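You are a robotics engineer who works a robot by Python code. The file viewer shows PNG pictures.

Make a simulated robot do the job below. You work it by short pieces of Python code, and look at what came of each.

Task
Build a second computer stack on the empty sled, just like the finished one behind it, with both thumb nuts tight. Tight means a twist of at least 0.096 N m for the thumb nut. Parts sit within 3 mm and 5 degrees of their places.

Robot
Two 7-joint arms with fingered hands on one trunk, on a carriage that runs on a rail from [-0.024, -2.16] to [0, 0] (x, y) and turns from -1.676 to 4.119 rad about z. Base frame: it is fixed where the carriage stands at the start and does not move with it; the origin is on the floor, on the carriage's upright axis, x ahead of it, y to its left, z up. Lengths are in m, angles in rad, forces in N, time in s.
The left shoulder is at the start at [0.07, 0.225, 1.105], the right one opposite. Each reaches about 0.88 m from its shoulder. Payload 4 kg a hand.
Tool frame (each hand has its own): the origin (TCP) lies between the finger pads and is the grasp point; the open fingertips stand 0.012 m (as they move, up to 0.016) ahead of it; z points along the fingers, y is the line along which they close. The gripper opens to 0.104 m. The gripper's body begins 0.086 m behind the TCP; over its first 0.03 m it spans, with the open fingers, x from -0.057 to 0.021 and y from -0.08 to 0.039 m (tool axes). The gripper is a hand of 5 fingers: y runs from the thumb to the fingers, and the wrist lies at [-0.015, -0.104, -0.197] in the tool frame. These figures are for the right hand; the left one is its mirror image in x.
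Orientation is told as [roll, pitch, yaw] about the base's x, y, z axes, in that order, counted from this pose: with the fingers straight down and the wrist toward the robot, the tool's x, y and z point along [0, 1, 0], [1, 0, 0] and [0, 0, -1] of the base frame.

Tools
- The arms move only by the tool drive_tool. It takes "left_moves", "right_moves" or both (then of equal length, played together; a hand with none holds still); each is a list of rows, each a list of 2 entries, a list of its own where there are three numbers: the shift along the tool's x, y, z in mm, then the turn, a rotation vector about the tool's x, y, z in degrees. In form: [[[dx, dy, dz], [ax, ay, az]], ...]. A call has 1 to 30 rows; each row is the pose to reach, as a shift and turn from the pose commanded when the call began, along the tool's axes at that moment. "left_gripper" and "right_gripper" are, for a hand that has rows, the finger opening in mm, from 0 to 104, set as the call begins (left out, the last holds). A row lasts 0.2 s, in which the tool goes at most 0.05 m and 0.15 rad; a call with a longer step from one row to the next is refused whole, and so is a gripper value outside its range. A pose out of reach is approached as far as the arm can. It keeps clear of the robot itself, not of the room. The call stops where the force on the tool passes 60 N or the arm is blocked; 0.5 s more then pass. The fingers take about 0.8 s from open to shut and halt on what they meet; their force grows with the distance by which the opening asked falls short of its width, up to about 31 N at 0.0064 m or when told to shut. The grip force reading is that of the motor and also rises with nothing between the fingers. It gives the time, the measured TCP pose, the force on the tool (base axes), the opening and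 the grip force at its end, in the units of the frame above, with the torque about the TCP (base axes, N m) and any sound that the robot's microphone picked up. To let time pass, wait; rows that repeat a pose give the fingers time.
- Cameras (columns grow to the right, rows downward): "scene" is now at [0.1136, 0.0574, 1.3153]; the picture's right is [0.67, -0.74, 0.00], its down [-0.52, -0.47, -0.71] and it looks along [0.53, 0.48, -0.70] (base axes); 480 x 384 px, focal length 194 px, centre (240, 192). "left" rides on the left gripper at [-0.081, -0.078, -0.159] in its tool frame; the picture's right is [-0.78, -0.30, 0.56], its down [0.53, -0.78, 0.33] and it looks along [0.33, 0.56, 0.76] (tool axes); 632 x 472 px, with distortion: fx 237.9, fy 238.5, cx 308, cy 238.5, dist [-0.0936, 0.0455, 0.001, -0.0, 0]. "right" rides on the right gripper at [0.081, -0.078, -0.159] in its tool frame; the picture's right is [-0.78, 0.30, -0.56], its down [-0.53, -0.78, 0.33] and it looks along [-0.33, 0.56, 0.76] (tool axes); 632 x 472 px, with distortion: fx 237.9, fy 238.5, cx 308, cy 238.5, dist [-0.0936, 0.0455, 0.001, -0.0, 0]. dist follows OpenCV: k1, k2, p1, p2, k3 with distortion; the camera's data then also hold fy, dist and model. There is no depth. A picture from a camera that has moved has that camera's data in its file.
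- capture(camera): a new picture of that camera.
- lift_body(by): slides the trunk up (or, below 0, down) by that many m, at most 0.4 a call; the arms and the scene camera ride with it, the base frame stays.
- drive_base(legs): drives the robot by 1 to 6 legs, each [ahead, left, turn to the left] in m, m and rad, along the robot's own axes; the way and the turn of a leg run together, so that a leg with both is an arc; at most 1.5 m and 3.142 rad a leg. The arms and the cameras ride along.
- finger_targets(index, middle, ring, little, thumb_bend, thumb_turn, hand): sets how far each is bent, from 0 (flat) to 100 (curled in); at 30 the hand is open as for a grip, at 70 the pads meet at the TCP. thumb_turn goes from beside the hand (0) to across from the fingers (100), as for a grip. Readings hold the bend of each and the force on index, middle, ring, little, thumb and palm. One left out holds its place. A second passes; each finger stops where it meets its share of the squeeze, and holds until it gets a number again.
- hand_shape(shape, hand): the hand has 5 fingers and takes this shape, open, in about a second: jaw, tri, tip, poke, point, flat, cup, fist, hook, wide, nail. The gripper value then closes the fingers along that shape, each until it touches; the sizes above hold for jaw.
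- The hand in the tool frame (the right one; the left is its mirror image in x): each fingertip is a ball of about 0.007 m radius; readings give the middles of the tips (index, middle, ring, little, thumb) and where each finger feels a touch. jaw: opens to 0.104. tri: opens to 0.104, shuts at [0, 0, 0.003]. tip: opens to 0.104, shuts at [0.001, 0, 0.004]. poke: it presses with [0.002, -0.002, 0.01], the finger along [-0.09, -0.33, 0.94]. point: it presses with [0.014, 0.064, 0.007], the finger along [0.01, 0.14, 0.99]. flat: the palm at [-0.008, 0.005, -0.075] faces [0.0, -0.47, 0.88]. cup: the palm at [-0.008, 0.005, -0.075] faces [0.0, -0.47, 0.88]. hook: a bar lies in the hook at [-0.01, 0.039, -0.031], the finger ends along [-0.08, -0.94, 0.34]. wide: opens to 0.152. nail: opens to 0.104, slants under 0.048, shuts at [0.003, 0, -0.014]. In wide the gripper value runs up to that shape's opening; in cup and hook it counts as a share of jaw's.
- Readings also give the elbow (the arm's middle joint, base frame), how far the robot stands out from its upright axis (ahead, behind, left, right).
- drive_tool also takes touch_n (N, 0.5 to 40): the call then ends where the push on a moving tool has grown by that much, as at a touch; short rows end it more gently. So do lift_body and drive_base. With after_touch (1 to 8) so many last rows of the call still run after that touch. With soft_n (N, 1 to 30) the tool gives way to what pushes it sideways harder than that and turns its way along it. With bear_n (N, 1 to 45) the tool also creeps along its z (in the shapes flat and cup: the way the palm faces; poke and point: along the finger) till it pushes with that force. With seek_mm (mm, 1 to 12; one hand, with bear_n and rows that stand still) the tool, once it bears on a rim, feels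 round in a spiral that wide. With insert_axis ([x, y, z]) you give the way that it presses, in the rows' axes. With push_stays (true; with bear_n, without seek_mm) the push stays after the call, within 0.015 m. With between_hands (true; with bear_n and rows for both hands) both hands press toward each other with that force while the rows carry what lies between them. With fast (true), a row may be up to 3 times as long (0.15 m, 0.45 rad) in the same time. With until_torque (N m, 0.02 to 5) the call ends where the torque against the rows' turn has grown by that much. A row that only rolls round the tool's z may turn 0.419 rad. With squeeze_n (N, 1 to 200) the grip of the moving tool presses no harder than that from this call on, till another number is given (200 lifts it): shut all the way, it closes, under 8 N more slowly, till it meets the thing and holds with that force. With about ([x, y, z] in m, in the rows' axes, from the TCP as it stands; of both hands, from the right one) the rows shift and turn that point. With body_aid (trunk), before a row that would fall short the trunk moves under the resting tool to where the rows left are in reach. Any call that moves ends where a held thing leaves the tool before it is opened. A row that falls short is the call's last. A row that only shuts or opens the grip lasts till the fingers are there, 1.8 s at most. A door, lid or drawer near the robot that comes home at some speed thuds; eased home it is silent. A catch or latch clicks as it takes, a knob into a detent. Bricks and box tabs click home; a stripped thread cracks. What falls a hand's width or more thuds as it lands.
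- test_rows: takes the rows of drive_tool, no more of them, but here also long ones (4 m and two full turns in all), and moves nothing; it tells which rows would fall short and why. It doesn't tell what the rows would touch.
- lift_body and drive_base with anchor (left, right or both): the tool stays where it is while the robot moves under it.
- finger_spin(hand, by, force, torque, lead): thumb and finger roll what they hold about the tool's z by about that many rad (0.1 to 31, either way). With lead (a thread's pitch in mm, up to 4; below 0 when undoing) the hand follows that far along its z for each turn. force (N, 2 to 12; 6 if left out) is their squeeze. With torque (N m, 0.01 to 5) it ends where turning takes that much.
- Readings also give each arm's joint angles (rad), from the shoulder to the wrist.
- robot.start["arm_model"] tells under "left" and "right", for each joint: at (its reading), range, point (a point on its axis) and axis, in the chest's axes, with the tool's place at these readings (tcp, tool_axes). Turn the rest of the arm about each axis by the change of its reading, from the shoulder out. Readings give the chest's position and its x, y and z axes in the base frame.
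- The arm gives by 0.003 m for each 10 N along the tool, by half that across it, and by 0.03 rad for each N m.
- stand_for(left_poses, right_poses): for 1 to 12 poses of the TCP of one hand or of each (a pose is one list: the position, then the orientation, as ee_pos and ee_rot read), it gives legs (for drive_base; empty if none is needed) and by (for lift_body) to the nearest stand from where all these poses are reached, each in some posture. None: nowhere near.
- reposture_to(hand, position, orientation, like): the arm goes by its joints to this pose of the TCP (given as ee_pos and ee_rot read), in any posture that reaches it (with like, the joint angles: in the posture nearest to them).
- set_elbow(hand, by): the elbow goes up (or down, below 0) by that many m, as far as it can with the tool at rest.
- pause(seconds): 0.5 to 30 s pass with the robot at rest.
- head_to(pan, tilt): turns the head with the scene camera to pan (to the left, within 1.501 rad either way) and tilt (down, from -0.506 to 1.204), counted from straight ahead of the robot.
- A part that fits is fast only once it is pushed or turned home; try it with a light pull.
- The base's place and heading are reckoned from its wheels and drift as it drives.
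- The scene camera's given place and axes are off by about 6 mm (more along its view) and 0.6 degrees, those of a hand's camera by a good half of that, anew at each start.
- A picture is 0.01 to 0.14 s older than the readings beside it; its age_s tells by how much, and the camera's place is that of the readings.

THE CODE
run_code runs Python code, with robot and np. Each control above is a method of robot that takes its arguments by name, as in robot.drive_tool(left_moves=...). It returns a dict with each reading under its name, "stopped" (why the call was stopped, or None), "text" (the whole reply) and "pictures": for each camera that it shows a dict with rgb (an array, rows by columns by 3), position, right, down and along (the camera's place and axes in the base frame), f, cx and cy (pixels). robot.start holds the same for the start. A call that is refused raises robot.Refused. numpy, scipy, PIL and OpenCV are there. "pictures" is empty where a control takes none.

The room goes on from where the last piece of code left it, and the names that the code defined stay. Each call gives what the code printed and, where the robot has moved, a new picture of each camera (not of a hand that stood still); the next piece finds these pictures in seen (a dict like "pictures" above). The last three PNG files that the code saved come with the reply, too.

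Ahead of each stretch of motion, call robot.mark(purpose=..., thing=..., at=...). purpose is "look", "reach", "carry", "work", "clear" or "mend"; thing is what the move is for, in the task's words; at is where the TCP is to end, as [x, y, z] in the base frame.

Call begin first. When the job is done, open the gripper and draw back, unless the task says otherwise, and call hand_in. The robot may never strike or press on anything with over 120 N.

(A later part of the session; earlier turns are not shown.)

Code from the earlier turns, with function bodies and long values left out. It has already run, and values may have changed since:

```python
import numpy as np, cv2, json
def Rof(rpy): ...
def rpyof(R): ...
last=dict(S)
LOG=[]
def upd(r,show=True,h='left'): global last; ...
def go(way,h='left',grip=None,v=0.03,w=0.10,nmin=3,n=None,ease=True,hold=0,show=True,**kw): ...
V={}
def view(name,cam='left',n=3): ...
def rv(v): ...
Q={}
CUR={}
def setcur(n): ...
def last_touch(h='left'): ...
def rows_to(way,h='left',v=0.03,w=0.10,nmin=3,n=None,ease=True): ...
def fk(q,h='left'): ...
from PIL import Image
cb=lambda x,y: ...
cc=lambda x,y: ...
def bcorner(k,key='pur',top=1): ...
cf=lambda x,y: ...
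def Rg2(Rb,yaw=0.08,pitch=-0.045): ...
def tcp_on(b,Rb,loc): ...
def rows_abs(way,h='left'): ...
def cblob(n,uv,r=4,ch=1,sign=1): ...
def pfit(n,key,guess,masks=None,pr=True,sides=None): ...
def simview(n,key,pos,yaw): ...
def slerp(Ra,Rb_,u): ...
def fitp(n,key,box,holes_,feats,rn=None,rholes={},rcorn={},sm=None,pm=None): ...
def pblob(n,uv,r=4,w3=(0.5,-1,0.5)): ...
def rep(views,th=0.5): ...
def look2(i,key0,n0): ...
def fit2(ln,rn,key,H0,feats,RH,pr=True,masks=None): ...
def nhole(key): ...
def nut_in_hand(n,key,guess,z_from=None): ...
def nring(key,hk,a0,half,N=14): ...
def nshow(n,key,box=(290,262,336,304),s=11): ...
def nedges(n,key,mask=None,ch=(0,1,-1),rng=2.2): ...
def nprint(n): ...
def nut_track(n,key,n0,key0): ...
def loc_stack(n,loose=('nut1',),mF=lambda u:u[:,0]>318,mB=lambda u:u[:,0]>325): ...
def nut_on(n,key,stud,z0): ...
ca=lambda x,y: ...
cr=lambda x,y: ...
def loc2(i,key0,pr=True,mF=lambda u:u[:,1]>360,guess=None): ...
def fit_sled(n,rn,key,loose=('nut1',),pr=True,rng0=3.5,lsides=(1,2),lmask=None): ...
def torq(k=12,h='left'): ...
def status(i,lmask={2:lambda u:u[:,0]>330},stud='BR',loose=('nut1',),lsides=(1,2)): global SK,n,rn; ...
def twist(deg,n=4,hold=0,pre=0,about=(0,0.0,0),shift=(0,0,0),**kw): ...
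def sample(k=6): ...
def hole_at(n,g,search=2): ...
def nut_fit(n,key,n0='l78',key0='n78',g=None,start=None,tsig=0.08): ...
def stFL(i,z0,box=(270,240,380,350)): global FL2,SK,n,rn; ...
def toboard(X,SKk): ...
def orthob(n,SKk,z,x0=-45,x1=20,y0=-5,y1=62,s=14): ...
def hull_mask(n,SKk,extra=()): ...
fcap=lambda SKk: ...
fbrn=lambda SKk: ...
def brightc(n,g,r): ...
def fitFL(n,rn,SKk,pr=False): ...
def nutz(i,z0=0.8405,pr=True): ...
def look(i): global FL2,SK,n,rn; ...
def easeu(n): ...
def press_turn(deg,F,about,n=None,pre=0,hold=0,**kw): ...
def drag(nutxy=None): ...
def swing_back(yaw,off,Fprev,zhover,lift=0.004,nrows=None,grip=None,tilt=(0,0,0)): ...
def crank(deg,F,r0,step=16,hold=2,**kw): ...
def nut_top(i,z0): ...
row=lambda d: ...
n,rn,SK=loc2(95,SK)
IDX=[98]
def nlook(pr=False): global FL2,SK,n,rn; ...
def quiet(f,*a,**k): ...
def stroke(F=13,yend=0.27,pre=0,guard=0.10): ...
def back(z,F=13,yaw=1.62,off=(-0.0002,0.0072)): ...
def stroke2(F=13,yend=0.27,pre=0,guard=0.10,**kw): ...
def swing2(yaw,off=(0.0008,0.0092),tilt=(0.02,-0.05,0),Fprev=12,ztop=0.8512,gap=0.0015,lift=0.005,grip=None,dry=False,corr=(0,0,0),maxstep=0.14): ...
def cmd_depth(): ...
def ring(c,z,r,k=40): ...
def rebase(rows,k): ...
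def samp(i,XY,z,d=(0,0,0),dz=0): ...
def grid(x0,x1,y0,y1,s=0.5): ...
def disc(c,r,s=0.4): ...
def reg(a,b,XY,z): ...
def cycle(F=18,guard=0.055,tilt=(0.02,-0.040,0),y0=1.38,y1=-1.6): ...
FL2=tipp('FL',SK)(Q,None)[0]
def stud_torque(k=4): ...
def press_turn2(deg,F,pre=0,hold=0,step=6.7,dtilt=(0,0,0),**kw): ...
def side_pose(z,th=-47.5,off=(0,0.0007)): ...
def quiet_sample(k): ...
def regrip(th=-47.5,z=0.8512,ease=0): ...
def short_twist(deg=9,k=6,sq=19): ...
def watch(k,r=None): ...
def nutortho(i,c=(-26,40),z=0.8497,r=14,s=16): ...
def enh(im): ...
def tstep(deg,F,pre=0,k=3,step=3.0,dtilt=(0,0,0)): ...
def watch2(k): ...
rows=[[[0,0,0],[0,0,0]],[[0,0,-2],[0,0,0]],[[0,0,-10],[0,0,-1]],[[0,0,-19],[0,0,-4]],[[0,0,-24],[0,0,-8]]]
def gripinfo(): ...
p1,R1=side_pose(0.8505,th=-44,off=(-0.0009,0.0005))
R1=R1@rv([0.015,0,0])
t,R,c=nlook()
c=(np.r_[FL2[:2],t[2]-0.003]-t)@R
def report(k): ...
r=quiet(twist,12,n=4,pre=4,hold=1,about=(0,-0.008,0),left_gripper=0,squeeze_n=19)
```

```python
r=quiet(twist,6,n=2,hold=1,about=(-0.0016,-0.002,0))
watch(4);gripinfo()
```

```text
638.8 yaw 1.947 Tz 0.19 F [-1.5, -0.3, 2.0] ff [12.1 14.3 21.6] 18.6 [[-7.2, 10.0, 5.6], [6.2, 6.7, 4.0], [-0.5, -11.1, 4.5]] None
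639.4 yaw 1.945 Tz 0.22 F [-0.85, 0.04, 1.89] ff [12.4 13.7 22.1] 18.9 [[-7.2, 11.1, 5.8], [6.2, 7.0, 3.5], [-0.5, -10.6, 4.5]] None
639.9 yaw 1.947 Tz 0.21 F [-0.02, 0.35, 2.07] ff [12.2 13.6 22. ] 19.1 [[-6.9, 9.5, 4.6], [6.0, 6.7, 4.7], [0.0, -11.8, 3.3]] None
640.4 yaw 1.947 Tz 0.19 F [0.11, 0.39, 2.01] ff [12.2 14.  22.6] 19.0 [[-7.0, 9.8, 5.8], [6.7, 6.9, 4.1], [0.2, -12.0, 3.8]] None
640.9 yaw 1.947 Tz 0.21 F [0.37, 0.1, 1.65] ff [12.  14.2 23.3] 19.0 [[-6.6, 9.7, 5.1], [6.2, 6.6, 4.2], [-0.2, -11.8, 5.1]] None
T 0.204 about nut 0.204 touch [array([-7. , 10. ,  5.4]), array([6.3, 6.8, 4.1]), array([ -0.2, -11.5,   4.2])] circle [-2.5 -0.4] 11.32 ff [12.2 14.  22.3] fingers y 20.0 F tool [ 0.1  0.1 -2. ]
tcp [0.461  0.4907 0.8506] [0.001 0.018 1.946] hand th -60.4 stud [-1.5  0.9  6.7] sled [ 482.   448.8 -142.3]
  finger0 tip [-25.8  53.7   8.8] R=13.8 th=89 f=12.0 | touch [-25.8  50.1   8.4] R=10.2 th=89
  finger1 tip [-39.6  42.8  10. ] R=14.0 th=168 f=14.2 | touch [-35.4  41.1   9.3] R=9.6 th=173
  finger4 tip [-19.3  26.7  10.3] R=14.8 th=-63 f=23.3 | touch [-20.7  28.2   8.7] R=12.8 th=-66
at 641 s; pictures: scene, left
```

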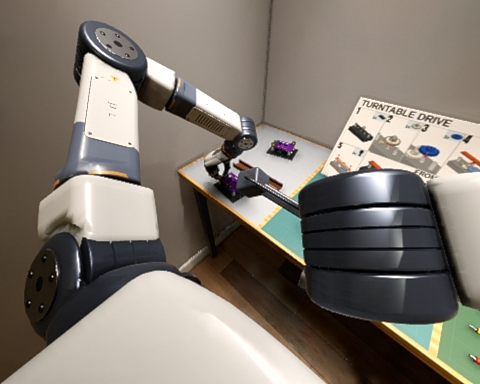

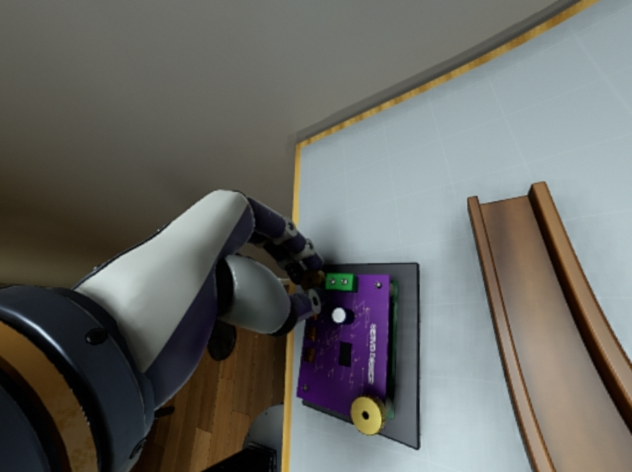

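```python
robot.mark(purpose="clear",thing="thumb nut",at=[0.461,0.4905,0.878])
r=quiet(twist,-6,n=3,about=(-0.0015,0.0005,0),left_gripper=0,squeeze_n=3);print(r['left_torque'],r['left_finger forces'],r['left_contact_force'])
rows=[[[-0.3,0,0],[0,0,-4]],[[-0.7,0,-2.5],[0,0,-7]],[[-0.8,0,-9],[0,0,-7]],[[-0.8,0,-19],[0,0,-7]],[[-0.8,0,-29],[0,0,-7]]]
r=upd(robot.drive_tool(left_moves=rows,left_gripper=22,squeeze_n=200))
t,R,c=nlook();print(t,rpyof(R),c,Q[SK]);nut_top(IDX[0]-1,0.850)
p1=np.array([0.40,0.44,0.97]);R1=Rof((0,0,0.6))
setcur(n)
way=[(t+[-0.005,-0.003,0.03],slerp(R,R1,0.15)),(p1,R1)]
print(robot.test_rows(left_moves=rows_to(way,v=0.03,w=0.12))['text'])
```

```text
[0.05, 0.02, 0.05] [4.8, 3.5, 0.0, 0.0, 5.9, 0.0] [0.3, 2.3, 2.2]
t 643.6 stopped None
   ee_pos [0.4603, 0.4898, 0.8819];   ee_rot [0.006, 0.015, 2.168];   contact_force [0.5, 0.6, -0.4];   torque [0.02, 0.0, -0.02];   finger_gap 0.0217;   grip_force 0.0;   finger forces [0.0, 0.0, 0.1, 0.1, 0.1, 0.0];   elbow [0.249, 0.484, 1.2465];
   extra {"left joints allow a turn about the tool's z of": [2.094, -1.047]}
[0.4605 0.49   0.8796] [0.0053 0.0157 2.1674] [-0.0021  0.0011  0.0357] [ 0.4819  0.4485 -0.1395]
166 nut top 849.8 res [ 0.03 -0.09] tcp [460.5 490.  879.6] stud in tool [-2.1  1.1 35.7]
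every row is in reach
left fingertips at the last pose, as now bent (base frame): [[0.421, 0.443, 0.967], [0.411, 0.458, 0.967], [0.381, 0.457, 1.029], [0.374, 0.467, 1.035], [0.385, 0.43, 0.968]]
at 644 s; pictures: scene, left
```

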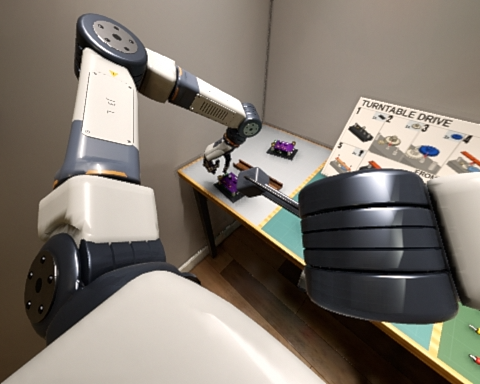

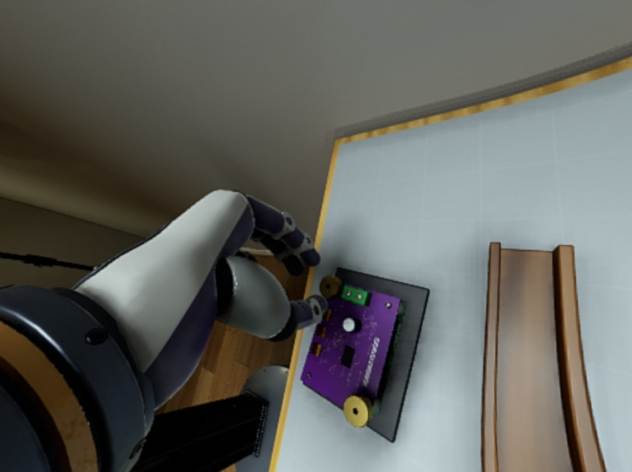

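```python
robot.mark(purpose="clear",thing="thumb nut",at=[0.40,0.44,0.97])
r=go(way,v=0.03,w=0.12,grip=104)
print(r['left_joint angles'],r['stands out'])
view('fin');
im=V['fin']['f32'].astype(np.uint8)
Image.fromarray(im).resize((1264,944),Image.LANCZOS).save('a.png')
view('finr','right')
Image.fromarray(V['finr']['f32'].astype(np.uint8)[0:150,0:260]).resize((1300,750),Image.LANCZOS).save('b.png')
print([(r['time_s'],r['heard']) for r in LOG if r.get('heard')])
print('max force',max(np.linalg.norm(r['left_contact_force']) for r in LOG))
```

```text
t 647.7 stopped None
   ee_pos [0.4002, 0.4389, 0.9692];   ee_rot [0.001, 0.0, 0.598];   contact_force [-0.7, -0.1, 0.3];   torque [-0.01, 0.0, -0.01];   finger_gap 0.0977;   grip_force 0.0;   finger forces [0.1, 0.0, 0.0, 0.0, 0.0, 0.0];   elbow [0.0276, 0.5374, 1.2434];
   extra {"left joints allow a turn about the tool's z of": [2.618, -2.269]}
[0.442, 2.0, -0.461, 2.34, 1.211, -1.112, 1.377] [0.465, 0.228, 0.616, 2.382]
[(44.8, 'snap'), (132.3, 'snap')]
max force 26.719468557589238
at 650 s; pictures: scene, left, a.png, b.png
```

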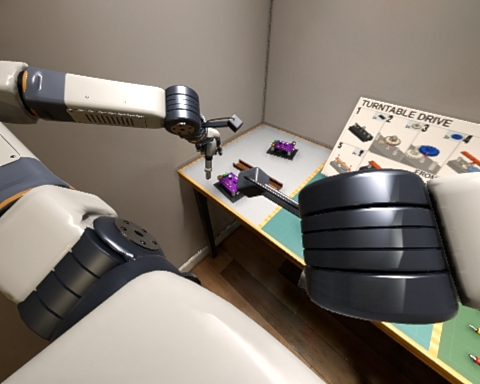

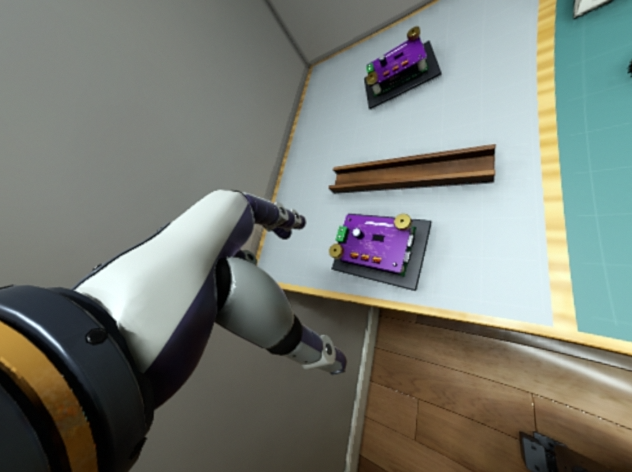

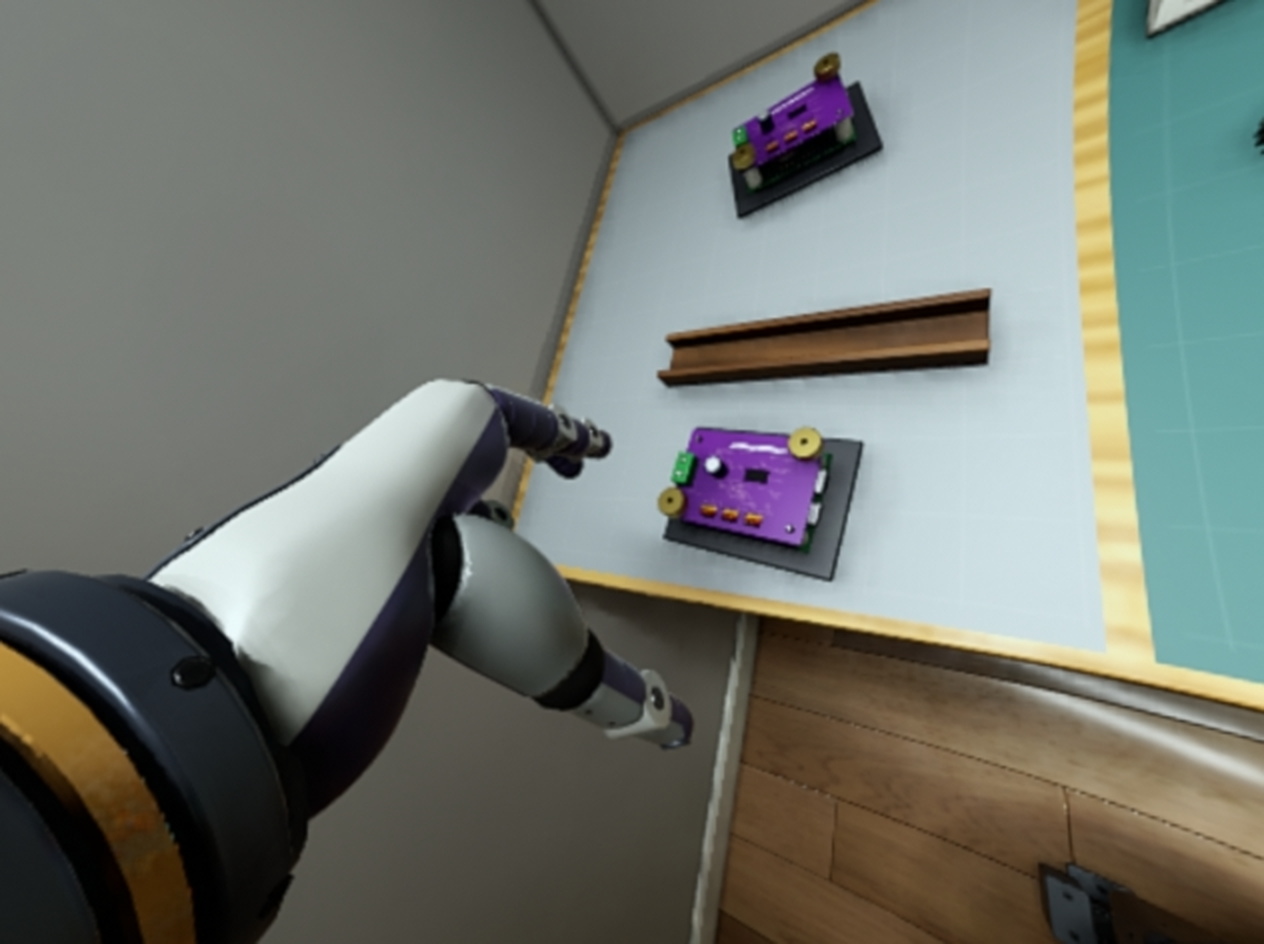

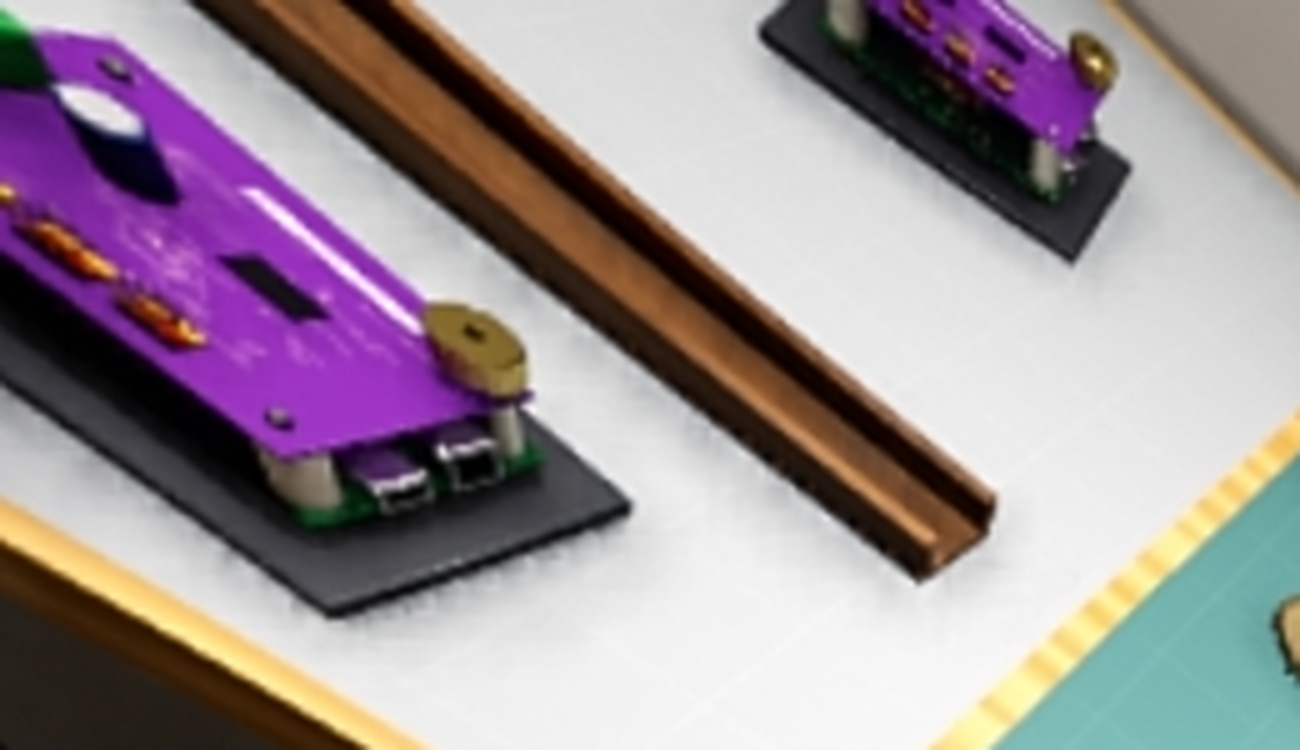

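Request:
hand_in()

```text
Handed in.
```

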